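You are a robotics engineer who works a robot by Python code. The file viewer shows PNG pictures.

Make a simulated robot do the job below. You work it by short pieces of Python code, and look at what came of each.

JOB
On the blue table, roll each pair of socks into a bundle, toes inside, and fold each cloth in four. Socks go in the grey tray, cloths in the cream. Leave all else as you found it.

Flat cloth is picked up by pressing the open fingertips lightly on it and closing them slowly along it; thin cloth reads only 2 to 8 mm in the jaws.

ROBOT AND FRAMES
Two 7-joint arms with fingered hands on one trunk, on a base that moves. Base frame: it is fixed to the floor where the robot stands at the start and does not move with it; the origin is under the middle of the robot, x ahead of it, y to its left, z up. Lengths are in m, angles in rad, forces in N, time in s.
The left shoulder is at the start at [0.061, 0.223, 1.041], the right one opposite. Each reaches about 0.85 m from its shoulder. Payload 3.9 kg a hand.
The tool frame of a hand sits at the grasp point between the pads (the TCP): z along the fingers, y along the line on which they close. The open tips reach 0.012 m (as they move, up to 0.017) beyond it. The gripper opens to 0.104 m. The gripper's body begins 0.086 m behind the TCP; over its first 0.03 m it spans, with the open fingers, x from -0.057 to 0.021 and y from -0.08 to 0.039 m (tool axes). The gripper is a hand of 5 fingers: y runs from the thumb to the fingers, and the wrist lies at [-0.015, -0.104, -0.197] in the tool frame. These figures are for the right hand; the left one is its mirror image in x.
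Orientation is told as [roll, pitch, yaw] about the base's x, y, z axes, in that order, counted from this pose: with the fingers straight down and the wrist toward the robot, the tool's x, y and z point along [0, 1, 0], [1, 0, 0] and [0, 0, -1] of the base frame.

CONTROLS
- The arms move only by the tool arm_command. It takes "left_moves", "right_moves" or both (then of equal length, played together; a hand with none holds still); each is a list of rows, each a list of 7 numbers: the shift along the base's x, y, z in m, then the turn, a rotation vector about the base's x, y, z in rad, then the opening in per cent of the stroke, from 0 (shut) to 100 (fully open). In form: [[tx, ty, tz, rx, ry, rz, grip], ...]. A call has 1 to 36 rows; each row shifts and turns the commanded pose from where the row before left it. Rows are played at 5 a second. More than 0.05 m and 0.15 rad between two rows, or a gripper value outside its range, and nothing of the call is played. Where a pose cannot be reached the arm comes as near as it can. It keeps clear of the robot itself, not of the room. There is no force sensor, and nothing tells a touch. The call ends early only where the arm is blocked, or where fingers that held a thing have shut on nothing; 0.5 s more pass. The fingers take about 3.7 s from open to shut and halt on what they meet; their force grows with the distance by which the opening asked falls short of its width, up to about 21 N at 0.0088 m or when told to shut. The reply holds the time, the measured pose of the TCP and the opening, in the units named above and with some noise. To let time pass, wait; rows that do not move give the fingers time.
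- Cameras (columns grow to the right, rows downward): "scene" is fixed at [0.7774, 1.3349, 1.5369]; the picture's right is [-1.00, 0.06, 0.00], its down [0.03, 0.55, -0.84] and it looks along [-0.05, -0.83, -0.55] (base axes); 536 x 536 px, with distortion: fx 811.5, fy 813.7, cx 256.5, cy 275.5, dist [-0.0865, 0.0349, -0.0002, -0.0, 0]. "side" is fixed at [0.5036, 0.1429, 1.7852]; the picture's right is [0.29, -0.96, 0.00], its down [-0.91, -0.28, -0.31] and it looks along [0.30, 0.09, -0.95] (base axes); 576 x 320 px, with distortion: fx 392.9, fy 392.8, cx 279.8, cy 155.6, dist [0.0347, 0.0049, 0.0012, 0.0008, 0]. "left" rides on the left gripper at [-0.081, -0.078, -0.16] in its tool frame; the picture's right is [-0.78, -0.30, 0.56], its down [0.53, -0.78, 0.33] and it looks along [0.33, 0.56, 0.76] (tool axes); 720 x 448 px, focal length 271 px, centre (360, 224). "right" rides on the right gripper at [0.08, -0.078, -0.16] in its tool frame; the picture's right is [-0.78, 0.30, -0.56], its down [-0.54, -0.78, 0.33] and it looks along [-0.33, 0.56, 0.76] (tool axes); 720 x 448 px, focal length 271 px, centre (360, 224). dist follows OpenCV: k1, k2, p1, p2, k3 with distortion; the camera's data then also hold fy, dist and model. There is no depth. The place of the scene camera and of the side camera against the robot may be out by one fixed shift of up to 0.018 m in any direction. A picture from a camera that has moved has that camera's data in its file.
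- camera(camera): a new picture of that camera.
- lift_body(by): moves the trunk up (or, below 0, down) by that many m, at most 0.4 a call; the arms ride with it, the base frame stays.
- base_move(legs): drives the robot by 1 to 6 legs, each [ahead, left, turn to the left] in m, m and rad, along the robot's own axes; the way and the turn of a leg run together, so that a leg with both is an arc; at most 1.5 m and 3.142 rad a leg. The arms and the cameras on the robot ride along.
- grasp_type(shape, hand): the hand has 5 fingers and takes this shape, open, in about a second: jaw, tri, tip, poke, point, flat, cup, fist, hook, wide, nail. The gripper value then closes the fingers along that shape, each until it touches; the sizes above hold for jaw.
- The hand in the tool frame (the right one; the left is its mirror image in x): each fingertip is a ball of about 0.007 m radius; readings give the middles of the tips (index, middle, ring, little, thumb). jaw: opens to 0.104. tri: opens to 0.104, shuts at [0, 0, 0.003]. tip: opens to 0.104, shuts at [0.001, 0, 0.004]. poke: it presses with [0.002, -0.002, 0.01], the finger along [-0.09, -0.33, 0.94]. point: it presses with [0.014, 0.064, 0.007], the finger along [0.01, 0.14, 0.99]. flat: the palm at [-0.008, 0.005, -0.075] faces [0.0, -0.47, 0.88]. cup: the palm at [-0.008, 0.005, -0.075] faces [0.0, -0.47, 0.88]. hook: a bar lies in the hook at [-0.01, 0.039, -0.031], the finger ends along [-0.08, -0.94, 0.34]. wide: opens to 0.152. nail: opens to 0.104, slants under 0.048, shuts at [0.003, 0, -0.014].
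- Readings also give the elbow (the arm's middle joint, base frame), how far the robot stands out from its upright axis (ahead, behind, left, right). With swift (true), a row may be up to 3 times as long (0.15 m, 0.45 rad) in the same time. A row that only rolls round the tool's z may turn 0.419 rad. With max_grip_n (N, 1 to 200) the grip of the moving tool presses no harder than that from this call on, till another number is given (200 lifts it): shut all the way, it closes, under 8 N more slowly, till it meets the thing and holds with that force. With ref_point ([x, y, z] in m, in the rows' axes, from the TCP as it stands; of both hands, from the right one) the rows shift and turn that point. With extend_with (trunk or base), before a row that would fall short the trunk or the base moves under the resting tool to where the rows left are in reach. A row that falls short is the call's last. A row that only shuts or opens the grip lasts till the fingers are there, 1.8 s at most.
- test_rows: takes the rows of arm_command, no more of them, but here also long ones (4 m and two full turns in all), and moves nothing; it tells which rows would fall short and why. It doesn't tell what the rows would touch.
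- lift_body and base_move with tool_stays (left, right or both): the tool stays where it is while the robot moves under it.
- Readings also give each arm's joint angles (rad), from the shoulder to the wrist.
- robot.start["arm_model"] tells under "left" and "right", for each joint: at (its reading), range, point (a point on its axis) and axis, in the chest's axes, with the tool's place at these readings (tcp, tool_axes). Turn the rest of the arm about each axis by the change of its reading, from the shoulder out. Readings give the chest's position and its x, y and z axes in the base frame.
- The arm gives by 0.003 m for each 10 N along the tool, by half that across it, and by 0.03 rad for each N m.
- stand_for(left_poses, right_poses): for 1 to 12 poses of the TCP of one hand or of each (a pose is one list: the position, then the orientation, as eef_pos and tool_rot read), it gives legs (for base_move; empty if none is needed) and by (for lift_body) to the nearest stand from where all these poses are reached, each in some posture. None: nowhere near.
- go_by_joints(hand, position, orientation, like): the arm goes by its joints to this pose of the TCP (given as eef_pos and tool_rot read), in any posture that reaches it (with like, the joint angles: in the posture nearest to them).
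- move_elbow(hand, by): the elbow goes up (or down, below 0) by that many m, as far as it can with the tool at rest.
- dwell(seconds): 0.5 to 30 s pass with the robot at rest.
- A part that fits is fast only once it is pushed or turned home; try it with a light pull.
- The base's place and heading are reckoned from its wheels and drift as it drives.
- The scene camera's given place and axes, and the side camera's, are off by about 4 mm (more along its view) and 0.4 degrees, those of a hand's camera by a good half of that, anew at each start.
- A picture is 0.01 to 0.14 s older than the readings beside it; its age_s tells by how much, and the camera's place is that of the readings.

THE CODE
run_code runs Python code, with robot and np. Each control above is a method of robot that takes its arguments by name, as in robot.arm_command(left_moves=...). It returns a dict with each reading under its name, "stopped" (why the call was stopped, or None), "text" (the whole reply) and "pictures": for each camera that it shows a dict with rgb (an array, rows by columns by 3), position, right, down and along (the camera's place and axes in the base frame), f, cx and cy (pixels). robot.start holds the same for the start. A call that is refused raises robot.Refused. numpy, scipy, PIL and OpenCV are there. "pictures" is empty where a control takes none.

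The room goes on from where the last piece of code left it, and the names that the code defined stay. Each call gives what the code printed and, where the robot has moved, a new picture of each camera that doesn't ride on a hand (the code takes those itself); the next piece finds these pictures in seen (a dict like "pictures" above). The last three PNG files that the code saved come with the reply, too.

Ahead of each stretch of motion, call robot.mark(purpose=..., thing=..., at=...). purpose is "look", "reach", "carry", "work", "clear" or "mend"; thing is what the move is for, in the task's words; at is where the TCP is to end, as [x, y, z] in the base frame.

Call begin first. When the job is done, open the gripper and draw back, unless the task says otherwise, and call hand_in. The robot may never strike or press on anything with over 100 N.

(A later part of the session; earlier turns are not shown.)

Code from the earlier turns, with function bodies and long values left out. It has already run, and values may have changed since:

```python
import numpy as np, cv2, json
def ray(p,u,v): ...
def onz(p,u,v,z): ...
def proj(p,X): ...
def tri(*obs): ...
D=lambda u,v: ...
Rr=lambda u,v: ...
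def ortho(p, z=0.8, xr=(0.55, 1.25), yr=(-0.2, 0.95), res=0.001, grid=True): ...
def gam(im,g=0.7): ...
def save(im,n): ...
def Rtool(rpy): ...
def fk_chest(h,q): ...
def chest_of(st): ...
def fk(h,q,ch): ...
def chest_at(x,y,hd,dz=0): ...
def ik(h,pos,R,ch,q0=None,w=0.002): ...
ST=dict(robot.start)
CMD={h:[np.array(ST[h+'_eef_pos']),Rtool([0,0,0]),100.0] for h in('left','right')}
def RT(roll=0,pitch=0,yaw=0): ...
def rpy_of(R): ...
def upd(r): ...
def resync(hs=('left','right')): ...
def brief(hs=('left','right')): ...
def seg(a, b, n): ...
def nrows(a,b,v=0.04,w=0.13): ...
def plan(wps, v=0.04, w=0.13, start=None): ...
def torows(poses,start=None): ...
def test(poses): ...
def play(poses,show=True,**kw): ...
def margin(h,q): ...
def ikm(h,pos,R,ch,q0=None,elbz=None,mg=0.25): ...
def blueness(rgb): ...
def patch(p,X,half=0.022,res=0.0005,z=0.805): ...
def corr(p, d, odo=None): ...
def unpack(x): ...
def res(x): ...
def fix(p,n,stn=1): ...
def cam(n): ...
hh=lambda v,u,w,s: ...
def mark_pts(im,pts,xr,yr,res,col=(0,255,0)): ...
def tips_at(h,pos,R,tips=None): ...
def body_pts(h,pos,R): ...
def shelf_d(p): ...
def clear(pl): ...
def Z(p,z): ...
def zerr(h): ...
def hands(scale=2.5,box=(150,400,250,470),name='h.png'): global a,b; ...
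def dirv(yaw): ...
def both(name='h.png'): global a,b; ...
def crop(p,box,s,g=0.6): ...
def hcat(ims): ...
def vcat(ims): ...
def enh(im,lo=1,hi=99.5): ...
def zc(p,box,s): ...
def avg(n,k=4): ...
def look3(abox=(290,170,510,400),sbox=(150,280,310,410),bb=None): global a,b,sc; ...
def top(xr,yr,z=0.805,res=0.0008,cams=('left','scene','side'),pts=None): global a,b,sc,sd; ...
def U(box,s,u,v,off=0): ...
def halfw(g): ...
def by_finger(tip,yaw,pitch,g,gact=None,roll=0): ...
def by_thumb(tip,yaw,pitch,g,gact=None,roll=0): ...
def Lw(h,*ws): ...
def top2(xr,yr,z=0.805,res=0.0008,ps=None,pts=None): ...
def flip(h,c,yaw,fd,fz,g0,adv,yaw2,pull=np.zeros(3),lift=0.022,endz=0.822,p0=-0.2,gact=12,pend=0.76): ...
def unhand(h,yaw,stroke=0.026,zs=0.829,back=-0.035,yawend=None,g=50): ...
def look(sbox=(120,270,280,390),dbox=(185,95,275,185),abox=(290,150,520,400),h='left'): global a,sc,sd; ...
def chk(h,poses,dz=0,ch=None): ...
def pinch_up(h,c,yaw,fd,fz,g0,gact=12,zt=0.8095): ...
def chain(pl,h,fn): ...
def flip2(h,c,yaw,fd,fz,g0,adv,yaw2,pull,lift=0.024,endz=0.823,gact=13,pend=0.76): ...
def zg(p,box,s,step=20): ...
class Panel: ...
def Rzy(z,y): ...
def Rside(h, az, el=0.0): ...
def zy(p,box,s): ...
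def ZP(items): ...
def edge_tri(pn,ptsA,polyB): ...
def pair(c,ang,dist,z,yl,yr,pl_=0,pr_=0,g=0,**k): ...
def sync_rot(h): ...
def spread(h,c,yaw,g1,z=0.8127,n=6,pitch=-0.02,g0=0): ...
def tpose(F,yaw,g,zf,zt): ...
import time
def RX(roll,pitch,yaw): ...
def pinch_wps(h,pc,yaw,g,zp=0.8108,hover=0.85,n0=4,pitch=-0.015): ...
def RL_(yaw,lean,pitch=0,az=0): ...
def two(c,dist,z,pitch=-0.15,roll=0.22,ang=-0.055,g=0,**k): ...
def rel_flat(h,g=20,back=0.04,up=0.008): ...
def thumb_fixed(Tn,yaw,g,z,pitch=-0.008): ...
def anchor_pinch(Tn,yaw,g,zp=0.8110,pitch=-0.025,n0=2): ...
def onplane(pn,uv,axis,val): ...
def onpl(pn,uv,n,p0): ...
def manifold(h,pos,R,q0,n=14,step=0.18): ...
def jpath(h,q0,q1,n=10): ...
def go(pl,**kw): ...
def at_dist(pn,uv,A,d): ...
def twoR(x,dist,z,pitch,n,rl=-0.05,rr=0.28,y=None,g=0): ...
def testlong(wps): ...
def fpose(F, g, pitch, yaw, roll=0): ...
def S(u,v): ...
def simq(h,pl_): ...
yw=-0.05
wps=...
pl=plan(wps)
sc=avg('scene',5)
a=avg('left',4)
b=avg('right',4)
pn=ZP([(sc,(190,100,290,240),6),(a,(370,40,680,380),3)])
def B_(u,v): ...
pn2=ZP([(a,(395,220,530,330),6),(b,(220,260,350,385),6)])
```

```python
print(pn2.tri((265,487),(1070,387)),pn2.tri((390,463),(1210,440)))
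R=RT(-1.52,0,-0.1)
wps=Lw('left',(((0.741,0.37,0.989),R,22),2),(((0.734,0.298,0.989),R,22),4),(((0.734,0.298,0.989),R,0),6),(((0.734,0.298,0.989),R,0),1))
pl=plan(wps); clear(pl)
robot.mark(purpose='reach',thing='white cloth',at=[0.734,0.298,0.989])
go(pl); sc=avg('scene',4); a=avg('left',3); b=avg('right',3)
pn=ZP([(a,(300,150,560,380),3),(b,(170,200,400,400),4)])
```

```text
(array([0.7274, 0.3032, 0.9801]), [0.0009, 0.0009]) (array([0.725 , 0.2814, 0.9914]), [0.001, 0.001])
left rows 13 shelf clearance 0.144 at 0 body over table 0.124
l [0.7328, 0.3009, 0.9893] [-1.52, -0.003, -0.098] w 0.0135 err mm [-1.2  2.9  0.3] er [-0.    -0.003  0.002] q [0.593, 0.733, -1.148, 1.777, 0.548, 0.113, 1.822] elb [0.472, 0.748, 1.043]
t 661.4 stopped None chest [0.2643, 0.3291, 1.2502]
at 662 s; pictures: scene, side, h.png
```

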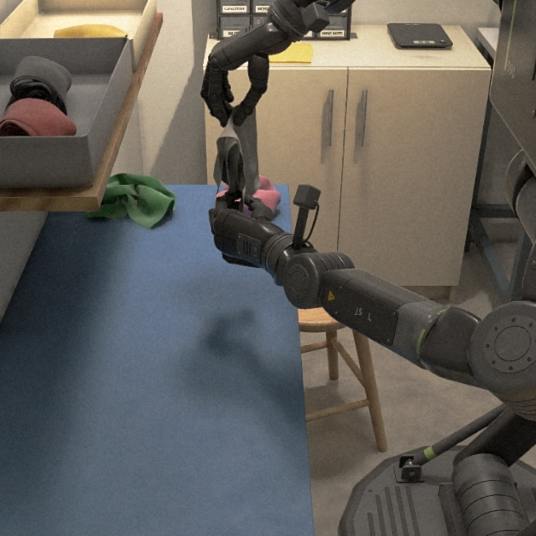

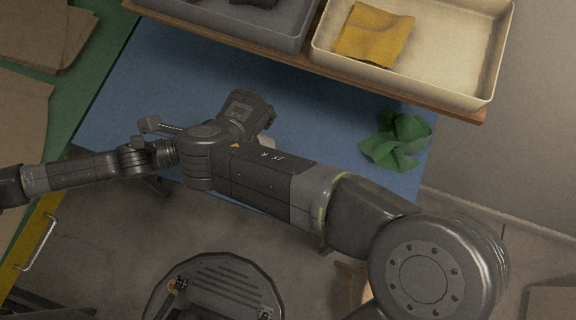

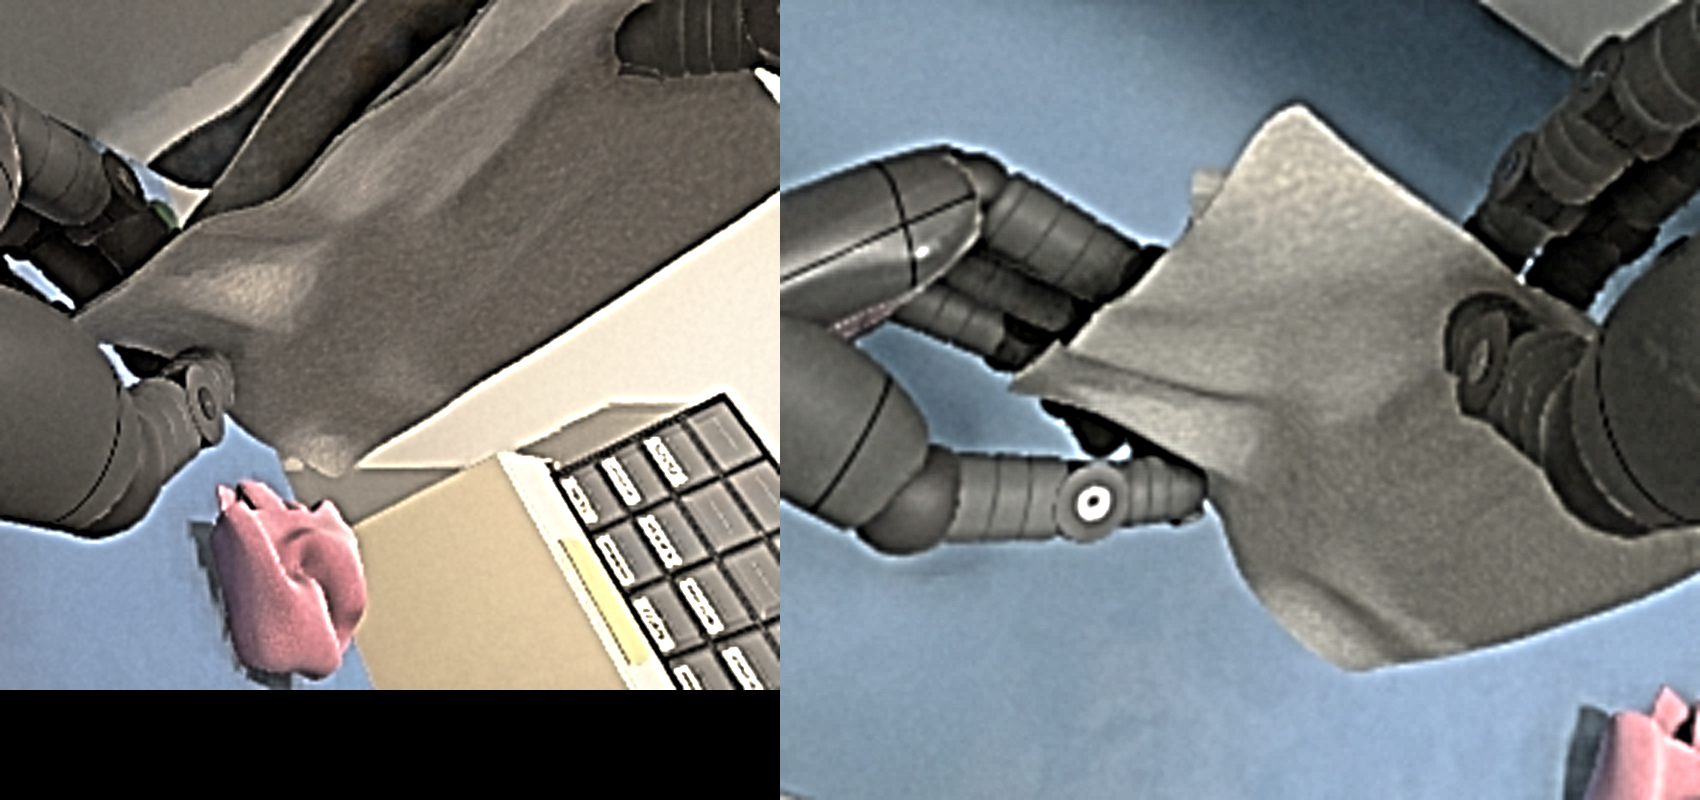

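```python
a=avg('left',3); b=avg('right',3); print(ST['left_width'],ST['left_fingertips']); print(tips_at('left',np.array(ST['left_eef_pos']),Rtool(ST['left_tool_rot'])).round(4))
pn=ZP([(a,(310,210,430,330),7),(b,(215,265,315,350),9)])
```

```text
0.0135 [[-0.0068, 0.0119, 0.0024], [0.0111, 0.0106, 0.0025], [0.0278, 0.0093, 0.0002], [0.0426, 0.0107, -0.012], [-0.0011, -0.0042, -0.0006]]
[[0.7444 0.297  0.996 ]
 [0.7432 0.2979 0.9781]
 [0.7423 0.3012 0.9616]
 [0.745  0.3139 0.9474]
 [0.7287 0.3019 0.9904]]
at 662 s; pictures: h.png
```

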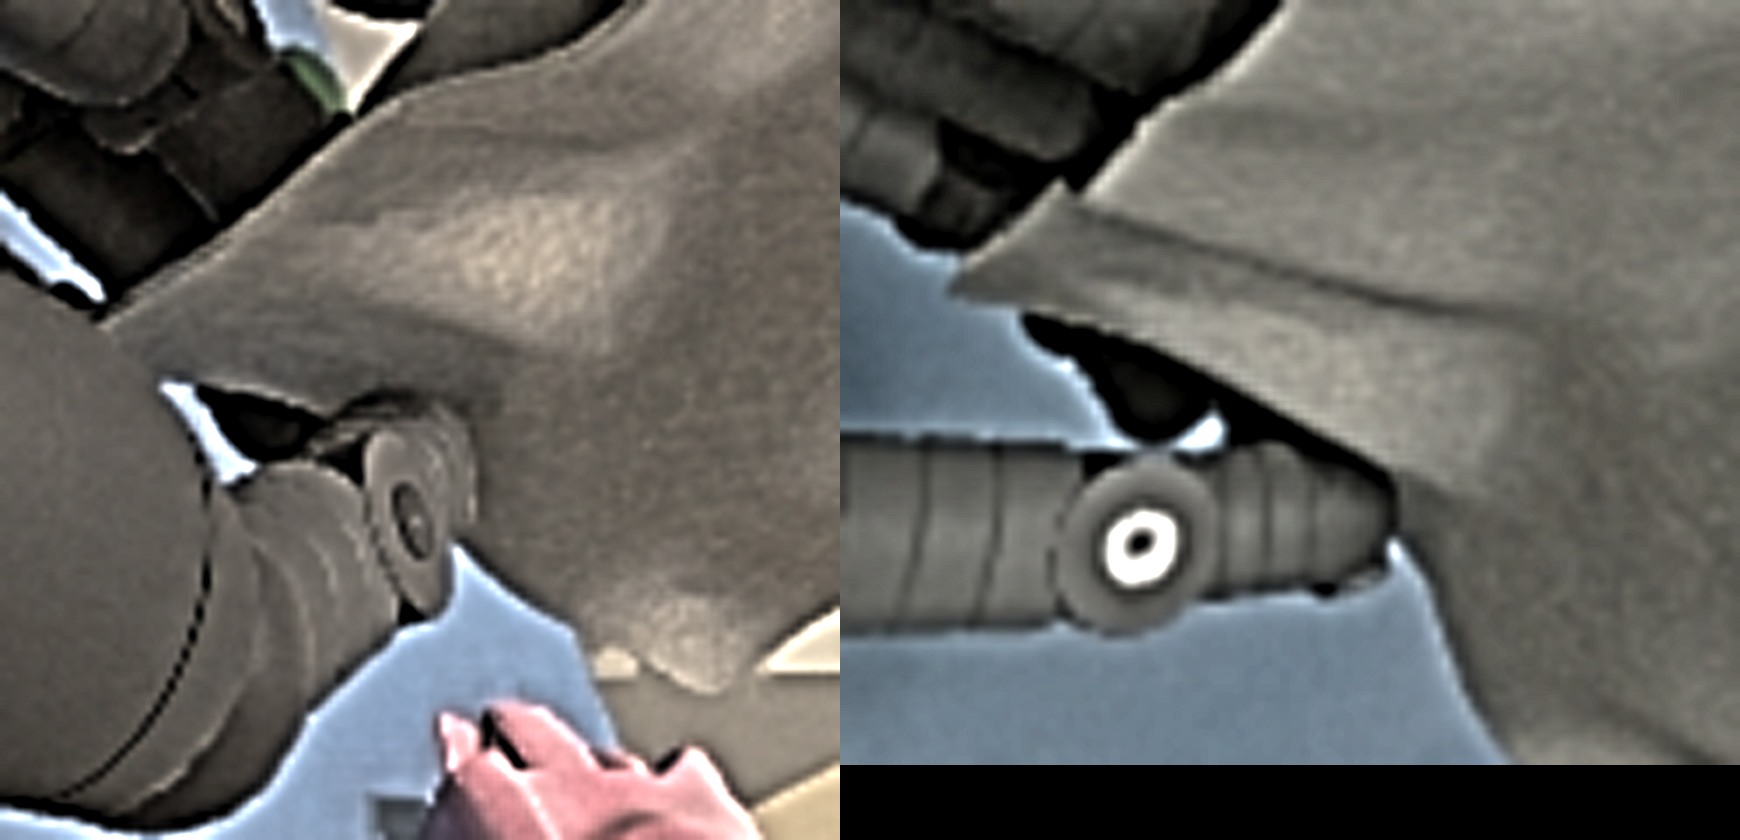

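```python
R=RT(-1.5,0,-0.02)
wps=[{'left':((0.775,0.305,1.03),R,0),'right':((0.715,0.295,1.105),RT(0,-0.02,-0.05),0),'n':3},
     {'left':((0.788,0.31,1.075),R,0),'right':((0.705,0.295,1.075),RT(0.1,0.03,-0.03),0),'n':2},
     {'left':((0.788,0.31,1.075),R,0),'right':((0.70,0.29,1.075),RT(0.15,0.03,0),25),'n':5},
     {'left':((0.785,0.32,1.075),R,0),'right':((0.70,0.24,1.10),RT(0.25,0.0,0),30),'n':2},
     {'left':((0.715,0.355,1.05),RT(-1.5,0,0.05),0),'right':((0.73,0.13,1.02),RT(0.2,-0.1,0.1),36),'n':5}]
pl=plan(wps); clear(pl)
robot.mark(purpose='work',thing='white cloth',at=[0.715,0.355,1.05])
go(pl); time.sleep(2); sc=avg('scene',4); sd=avg('side',4); both()
```

```text
left rows 17 shelf clearance 0.055 at 4 body over table 0.139
right rows 17 shelf clearance 0.087 at 0 body over table 0.239
l [0.714, 0.3575, 1.0505] [-1.497, -0.005, 0.049] w 0.0084 err mm [-1.   2.5  0.5] er [ 0.003 -0.005 -0.001] q [0.305, 0.852, -0.747, 2.098, 0.487, -0.147, 1.857] elb [0.406, 0.783, 1.039]
r [0.7297, 0.1303, 1.0195] [0.202, -0.099, 0.096] w 0.0373 err mm [-0.3  0.3 -0.5] er [ 0.002  0.001 -0.004] q [1.934, 1.014, -2.187, 2.185, 0.792, -0.749, 1.48] elb [0.459, -0.174, 1.305]
t 666.1 stopped None chest [0.2634, 0.3279, 1.2497]
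at 668 s; pictures: scene, side, h.png
```

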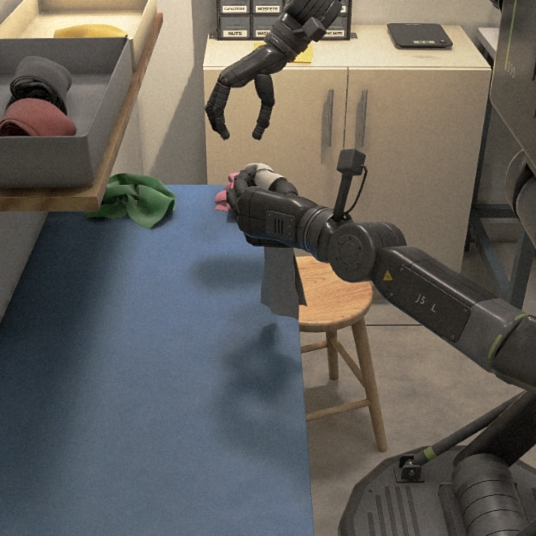

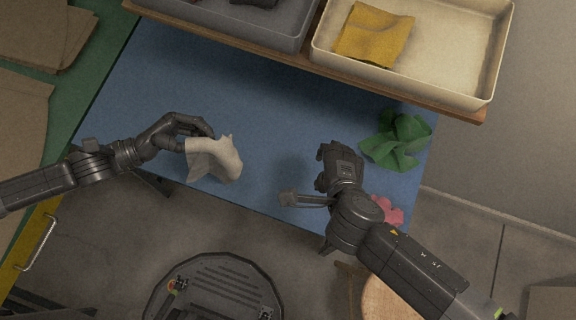

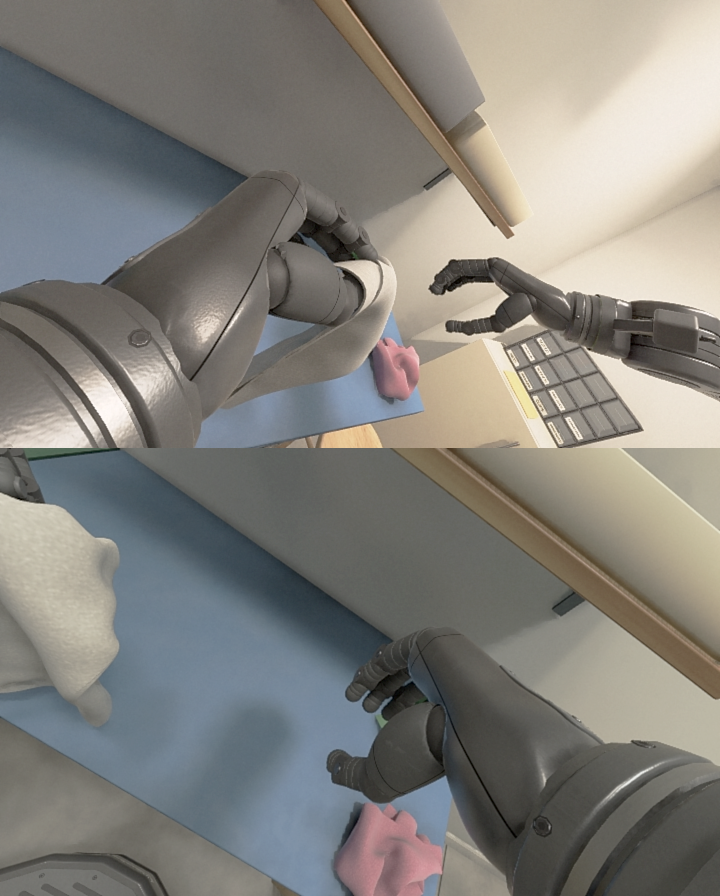

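```python
pn=ZP([(sc,(220,150,330,330),5),(b,(0,30,140,300),3),(sd,(175,115,255,195),7)])
```

```text
at 668 s; pictures: h.png
```

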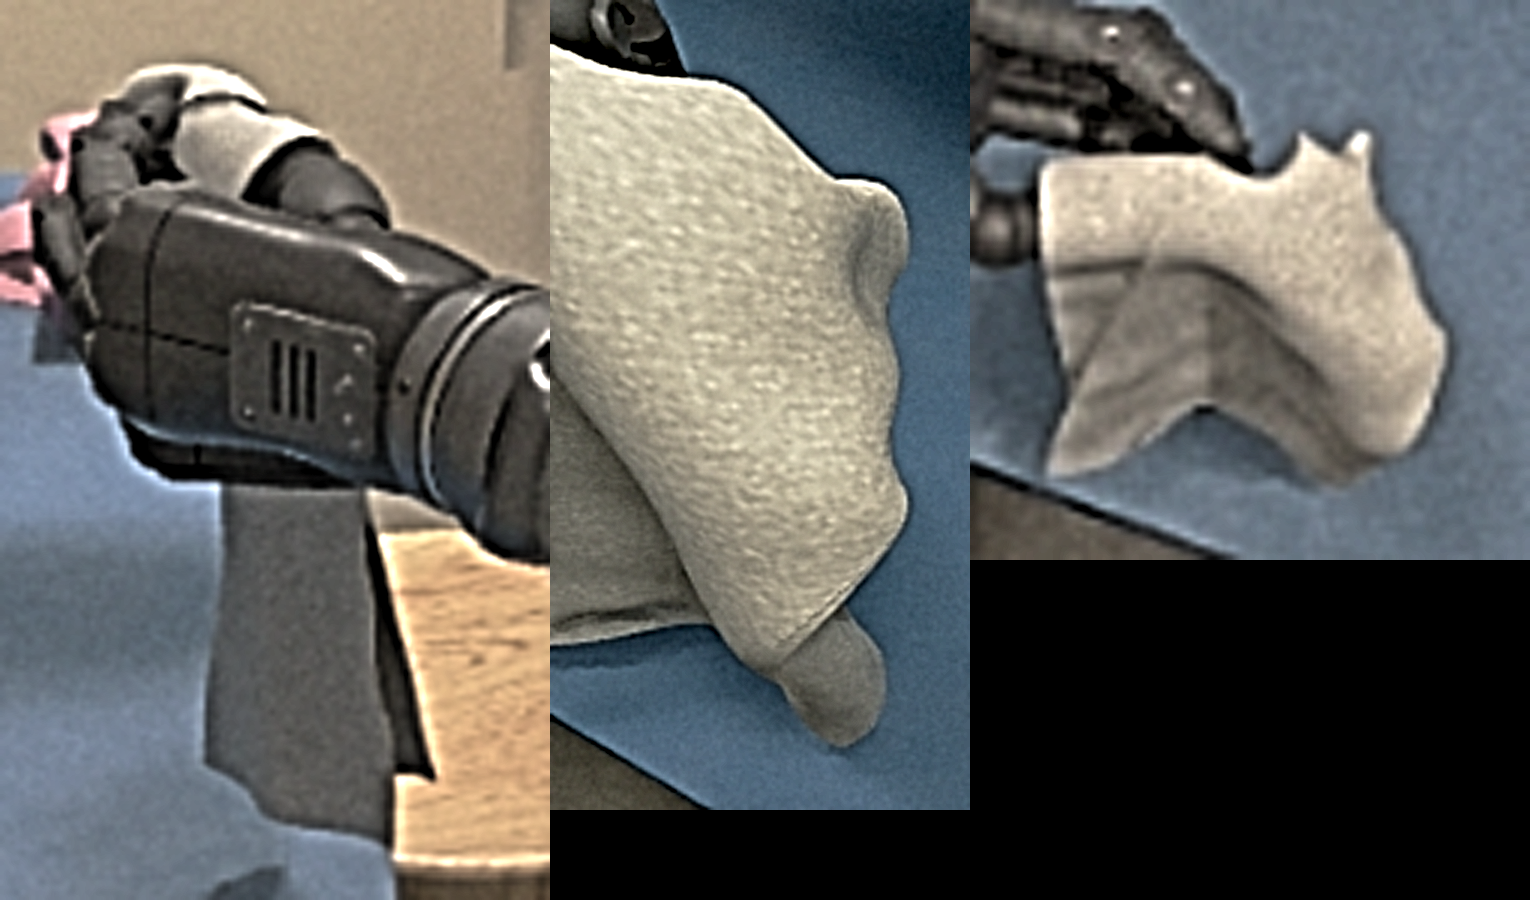

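```python
R=RT(-1.45,0,0.05)
wps=Lw('left',(((0.745,0.357,1.0),R,0),3),(((0.80,0.36,0.965),R,0),3),(((0.86,0.363,0.915),R,0),3),(((0.915,0.366,0.870),R,0),3))
pl=plan(wps); clear(pl)
robot.mark(purpose='work',thing='white cloth',at=[0.915,0.366,0.87])
go(pl); time.sleep(0.5); sc=avg('scene',4); sd=avg('side',4); b=avg('right',3)
pn=ZP([(sc,(100,235,290,380),4),(sd,(190,60,290,180),7)]); save(gam(b['rgb']),'f.png')
```

```text
left rows 12 shelf clearance 0.129 at 9 body over table 0.018
l [0.914, 0.3678, 0.87] [-1.449, -0.005, 0.051] w 0.0084 err mm [-1.   1.8  0. ] er [ 0.001 -0.005  0.001] q [0.892, 0.363, -1.473, 0.644, 0.443, 0.675, 2.159] elb [0.562, 0.635, 1.054]
t 671.3 stopped None chest [0.2647, 0.3273, 1.2497]
at 672 s; pictures: scene, side, h.png, f.png
```

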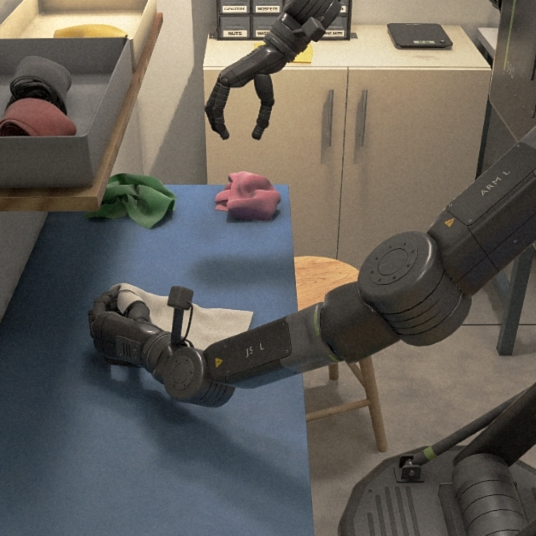

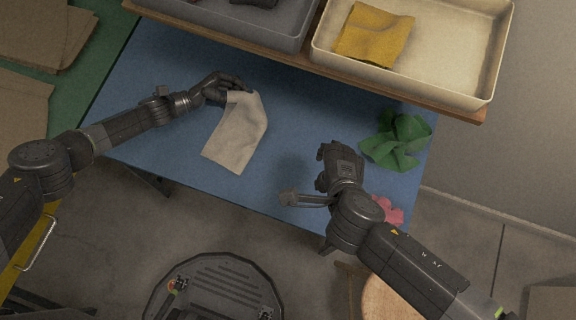

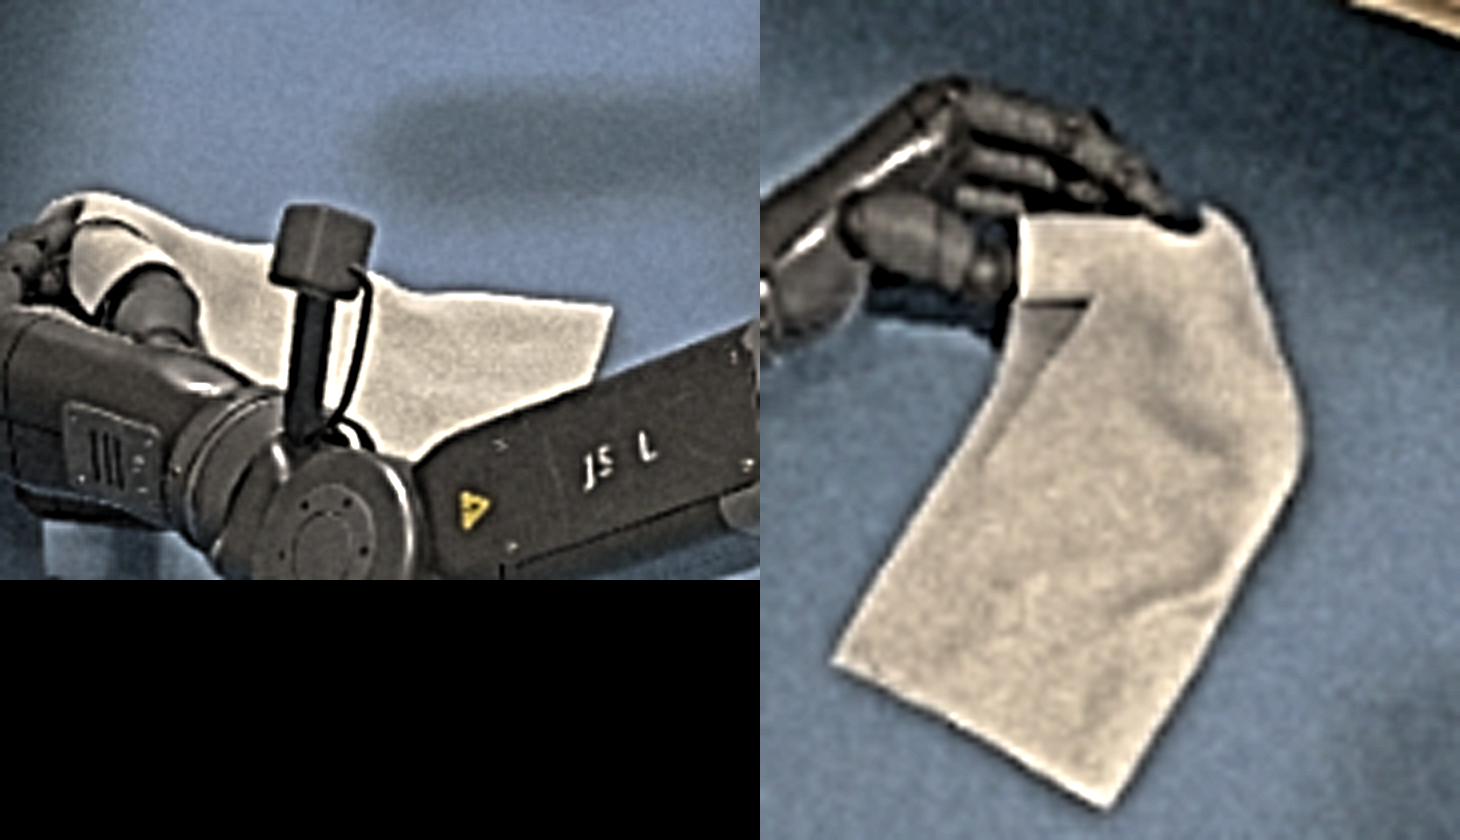

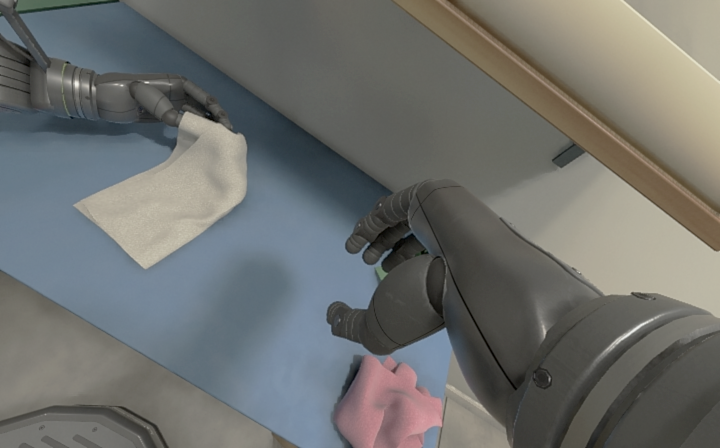

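```python
wps=Lw('left',(((0.925,0.364,0.868),RT(-1.35,0,0.05),25),5),(((0.935,0.385,0.86),RT(-1.05,0,0.05),25),3),(((0.935,0.44,0.875),RT(-0.95,0,0.0),25),3),(((0.84,0.56,0.93),RT(-0.7,-0.1,-0.3),22),5))
pl=plan(wps); clear(pl)
robot.mark(purpose='clear',thing='white cloth',at=[0.84,0.56,0.93])
go(pl); time.sleep(0.5); sc=avg('scene',5); sd=avg('side',5); a=avg('left',3); b=avg('right',3)
top2((0.68,1.0),(0.24,0.48),z=0.804,res=0.0005,ps=(sd,sc,b,a))
pn=ZP([(sc,(70,255,270,380),5),(sd,(190,60,290,180),6)])
```

```text
left rows 16 shelf clearance 0.063 at 11 body over table 0.022
l [0.8388, 0.5634, 0.9298] [-0.696, -0.107, -0.3] w 0.023 err mm [-1.2  3.4 -0.2] er [ 0.002 -0.008  0.   ] q [1.506, 0.977, -2.112, 1.321, -0.024, 0.492, 2.248] elb [0.522, 0.802, 1.226]
t 675.4 stopped None chest [0.2638, 0.329, 1.2497]
at 675 s; pictures: scene, side, o.png, h.png
```

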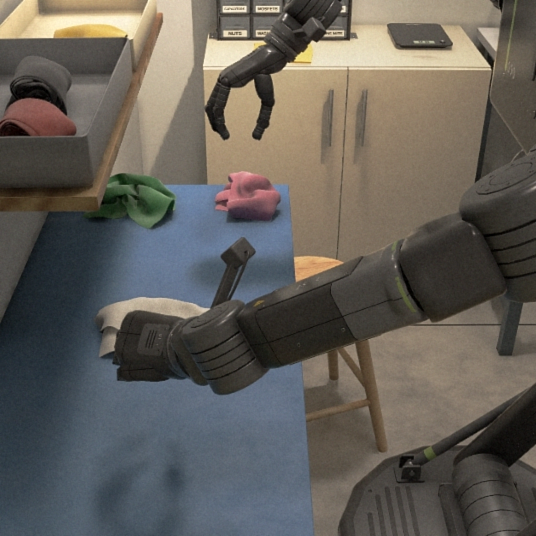

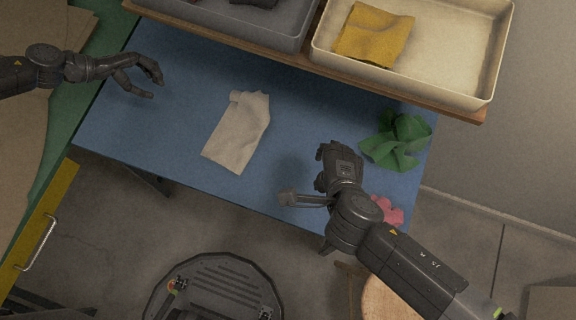

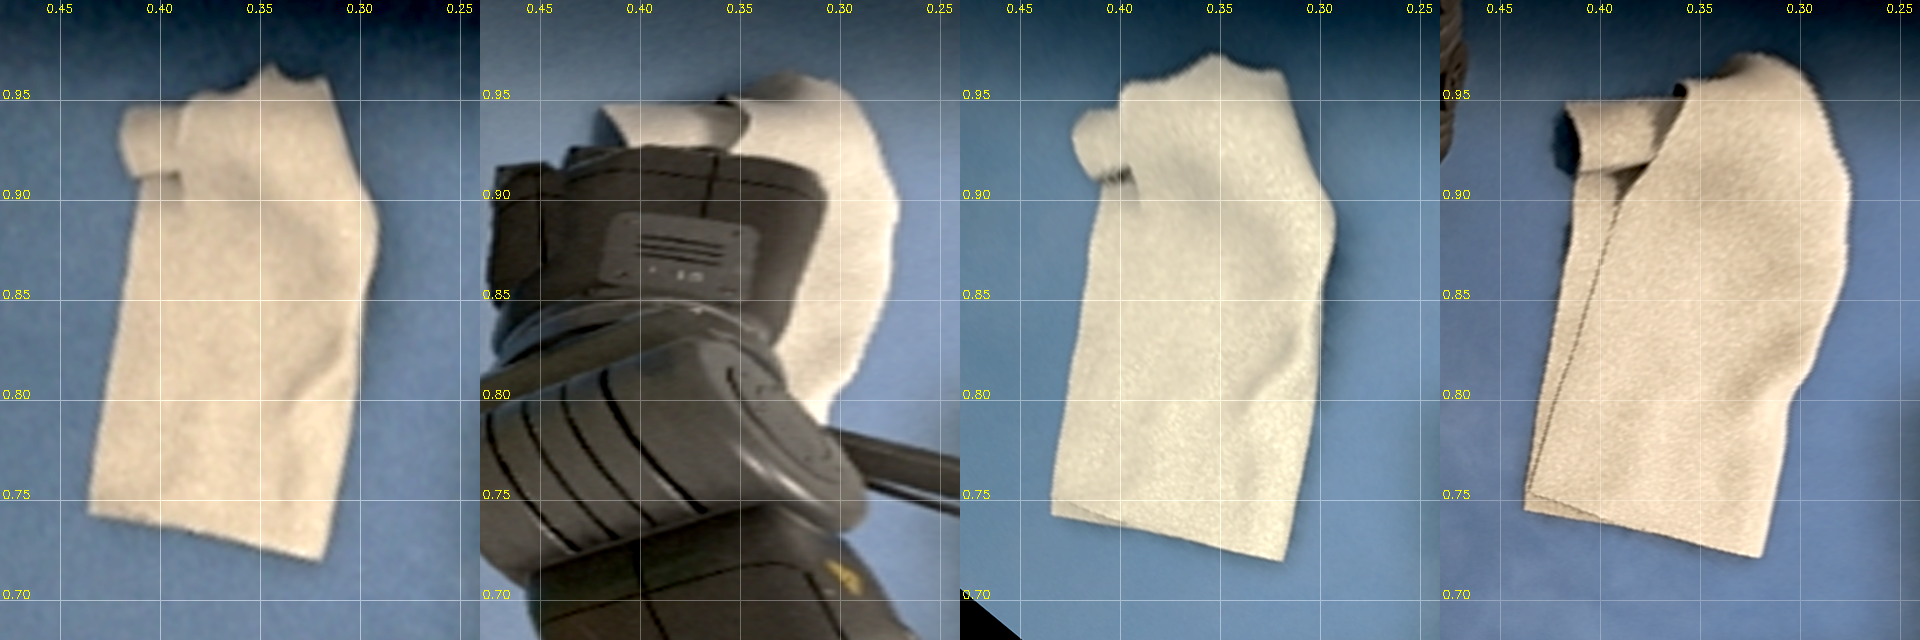

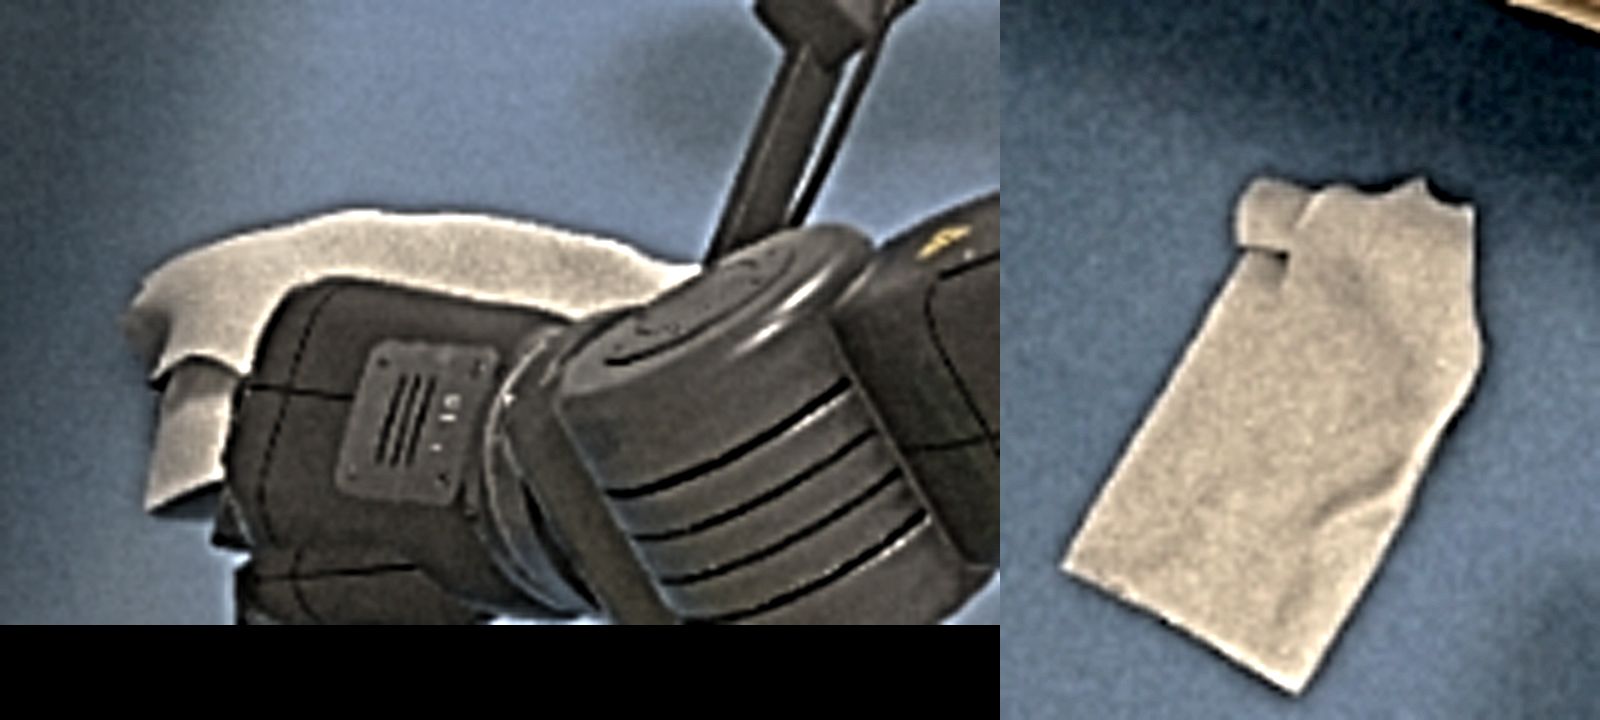

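```python
yw=-0.17; mid=np.array([0.855,0.359]); Tn=mid-dirv(yw)[:2]*halfw(36)
wps=Lw('right',(((0.81,0.30,0.90),RT(0.05,-0.08,-0.1),36),5))+anchor_pinch(Tn,yw,36,n0=3)
pl=plan(wps); clear(pl)
for q_ in simq('right',pl['right'])[0:12:2]: print(q_)
robot.mark(purpose='reach',thing='white cloth',at=[0.837,0.362,0.811])
r=go(pl)
if r is not None:
    a=avg('left',3); b=avg('right',3); a1,b1=a,b
    p_=CMD['right'][0]
    robot.mark(purpose='carry',thing='white cloth',at=(p_+[0,0,0.05]).tolist())
    go(plan(Lw('right',((p_+[0.0,0,0.05],RT(0,-0.05,yw),0),3))))
    a=avg('left',3); b=avg('right',3)
    save(np.vstack([hcat([gam(a1['rgb']),gam(b1['rgb'])]),hcat([gam(a['rgb']),gam(b['rgb'])])]),'h.png')
```

```text
right rows 24 shelf clearance 0.088 at 0 body over table 0.033
[ 1.84  0.88 -2.14  2.13  0.71 -0.83  1.62]
[ 1.7   0.61 -2.09  1.98  0.65 -0.98  1.79]
[ 1.6   0.35 -2.06  1.75  0.67 -1.07  1.86]
[ 1.49  0.13 -2.05  1.44  0.73 -1.08  1.83]
[ 1.36 -0.08 -2.04  1.04  0.83 -1.02  1.69]
[ 1.32 -0.1  -2.05  0.98  0.81 -0.98  1.69]
r [0.8384, 0.364, 0.8124] [0.005, -0.028, -0.167] w 0.0105 err mm [1.7 1.9 1.4] er [ 0.004 -0.004  0.003] q [1.121, -0.014, -1.696, 1.075, 0.499, -1.157, 1.559] elb [0.586, 0.114, 1.106]
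t 680.7 stopped None chest [0.2646, 0.3306, 1.2507]
r [0.8372, 0.3619, 0.8604] [0.003, -0.051, -0.169] w 0.0103 err mm [ 0.5 -0.2 -0.6] er [ 0.003 -0.001  0.001] q [1.183, 0.038, -1.653, 1.23, 0.51, -1.271, 1.559] elb [0.595, 0.097, 1.124]
t 682.6 stopped None chest [0.2653, 0.3307, 1.2507]
at 683 s; pictures: scene, side, h.png
```

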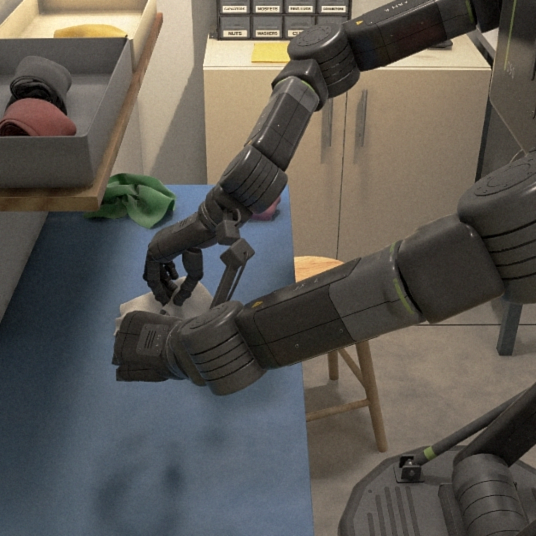

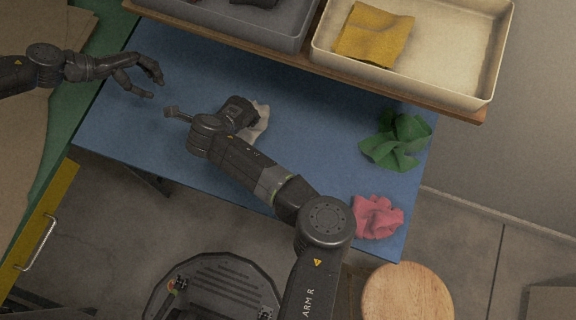

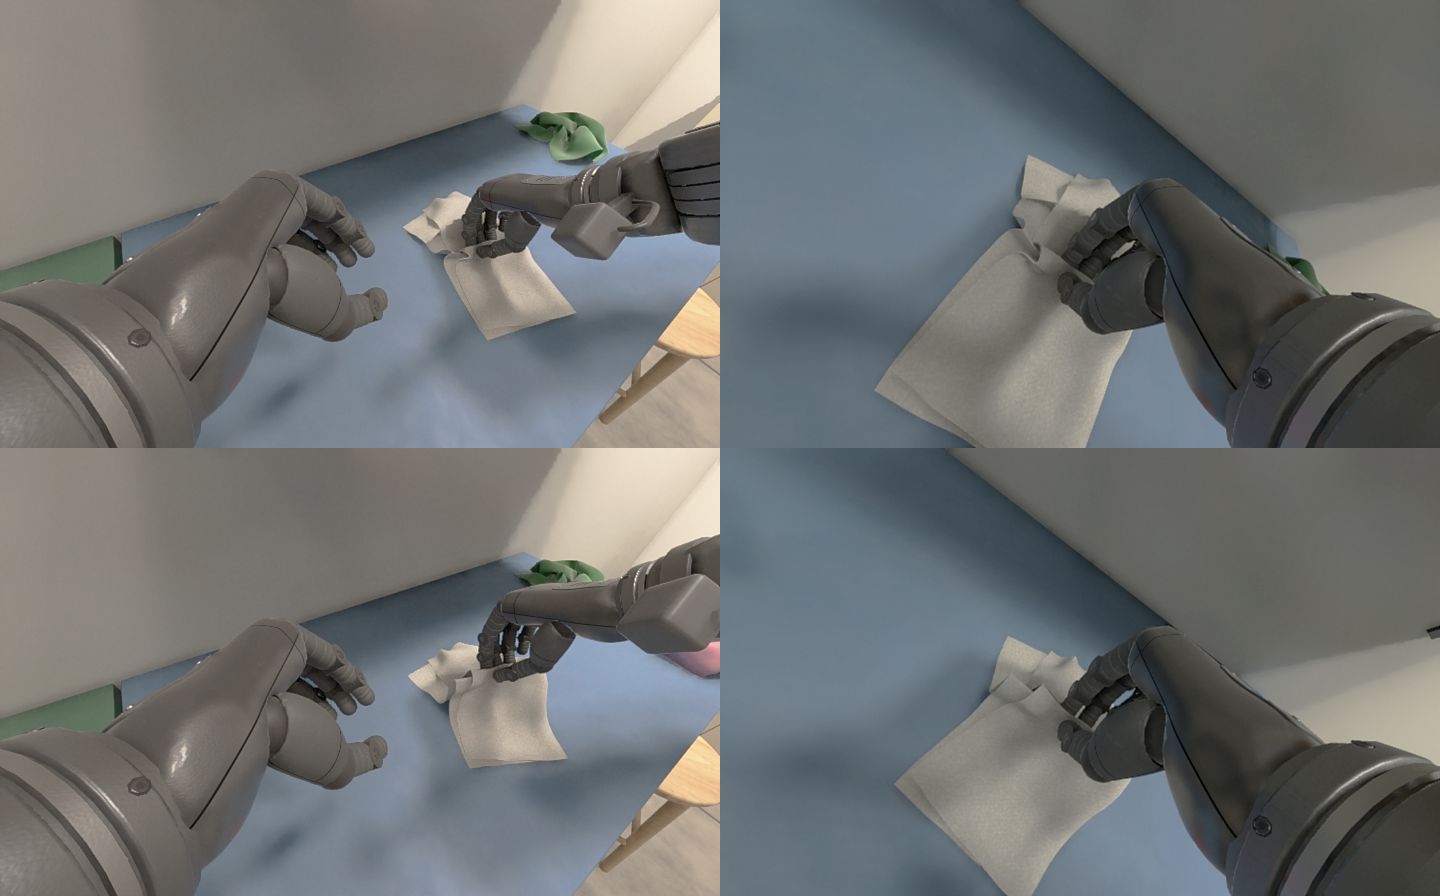

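```python
robot.mark(purpose='carry',thing='white cloth',at=[0.765,0.27,1.10])
pl=plan(Lw('right',(((0.825,0.355,0.94),RT(0,-0.08,-0.15),0),3),(((0.765,0.27,1.10),RT(0,-0.1,-0.05),0),5))); clear(pl)
go(pl); time.sleep(2); sc=avg('scene',5); sd=avg('side',3); a=avg('left',3); b=avg('right',3)
save(gam(np.vstack([a['rgb'],b['rgb']])),'f.png')
pn=ZP([(sc,(165,95,275,235),6),(b,(190,190,430,400),4)])
```

```text
right rows 8 shelf clearance 0.040 at 5 body over table 0.110
r [0.7652, 0.2699, 1.0997] [-0.002, -0.103, -0.049] w 0.0103 err mm [ 0.2 -0.1 -0.3] er [-0.002 -0.003  0.001] q [1.541, 0.454, -1.417, 1.976, 0.846, -1.641, 1.438] elb [0.589, -0.037, 1.244]
t 684.9 stopped None chest [0.2652, 0.33, 1.2501]
at 688 s; pictures: scene, side, f.png, h.png
```

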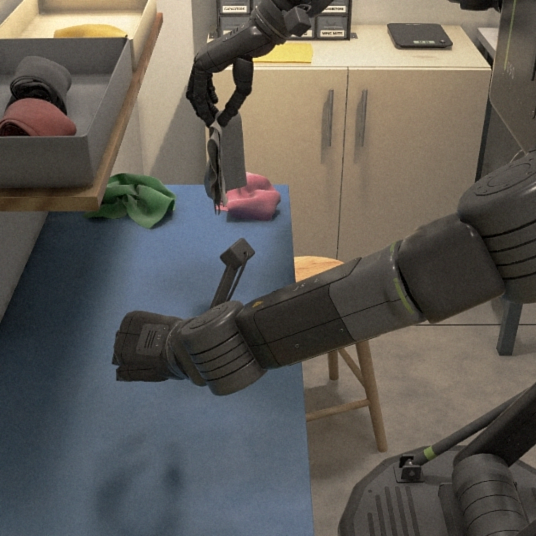

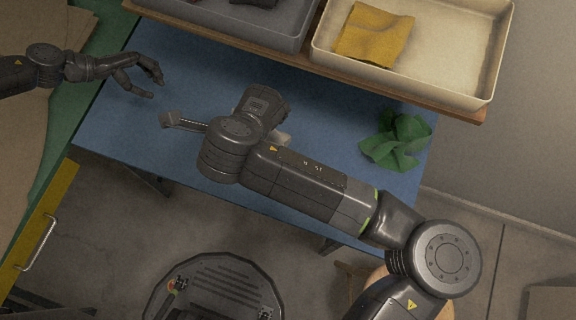

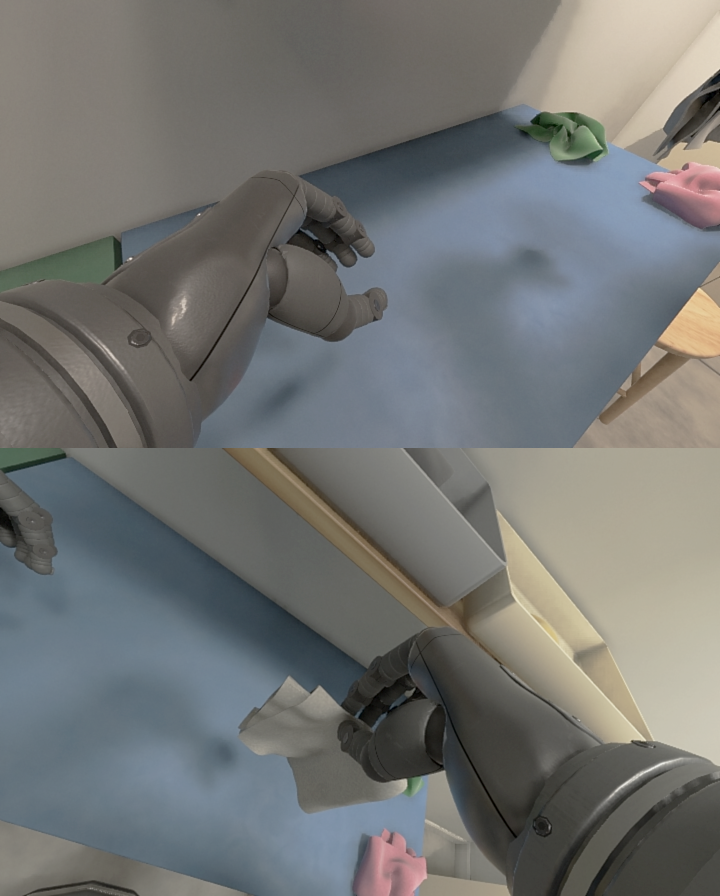

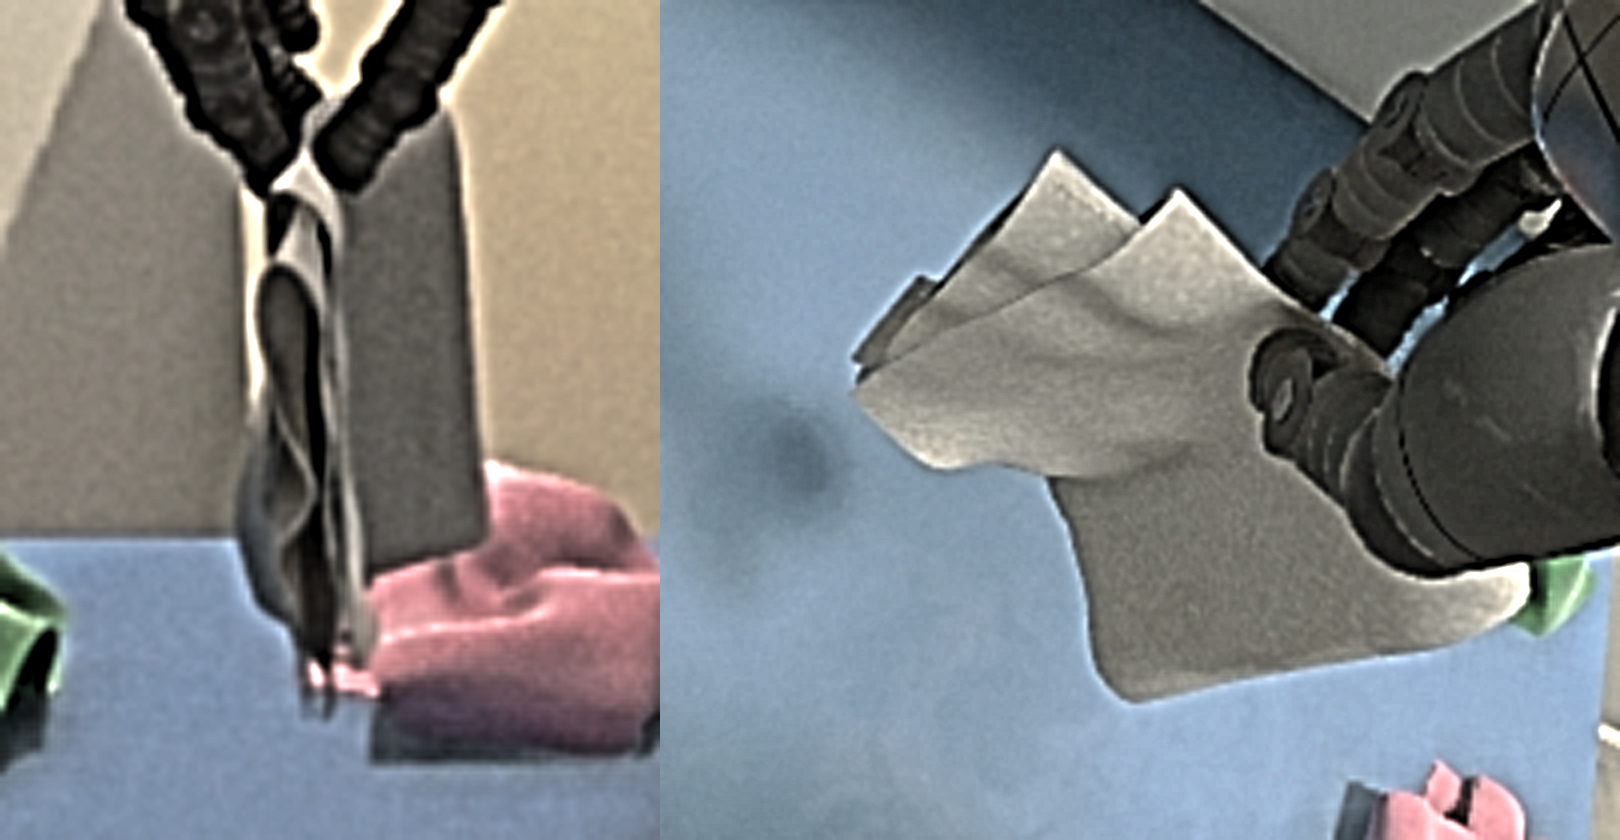

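```python
brief()
```

```text
l [0.8394, 0.5639, 0.9289] [-0.698, -0.105, -0.302] w 0.023 err mm [-0.6  3.9 -1.1] er [ 0.    -0.005 -0.002] q [1.504, 0.977, -2.11, 1.321, -0.024, 0.494, 2.248] elb [0.522, 0.802, 1.226]
r [0.7652, 0.2699, 1.0997] [-0.002, -0.103, -0.049] w 0.0103 err mm [ 0.2 -0.1 -0.3] er [-0.002 -0.003  0.001] q [1.541, 0.454, -1.417, 1.976, 0.846, -1.641, 1.438] elb [0.589, -0.037, 1.244]
t 684.9 stopped None chest [0.2652, 0.33, 1.2501]
at 688 s; pictures: none, as the robot has not moved
```

```python
sc=avg('scene',3); sd=avg('side',3); both()
import cv2
save(sc['rgb'],'sc.png'); save(cv2.resize(sd['rgb'],None,fx=2,fy=2,interpolation=cv2.INTER_CUBIC),'sd.png')
```

```text
at 688 s; pictures: h.png, sc.png, sd.png
```

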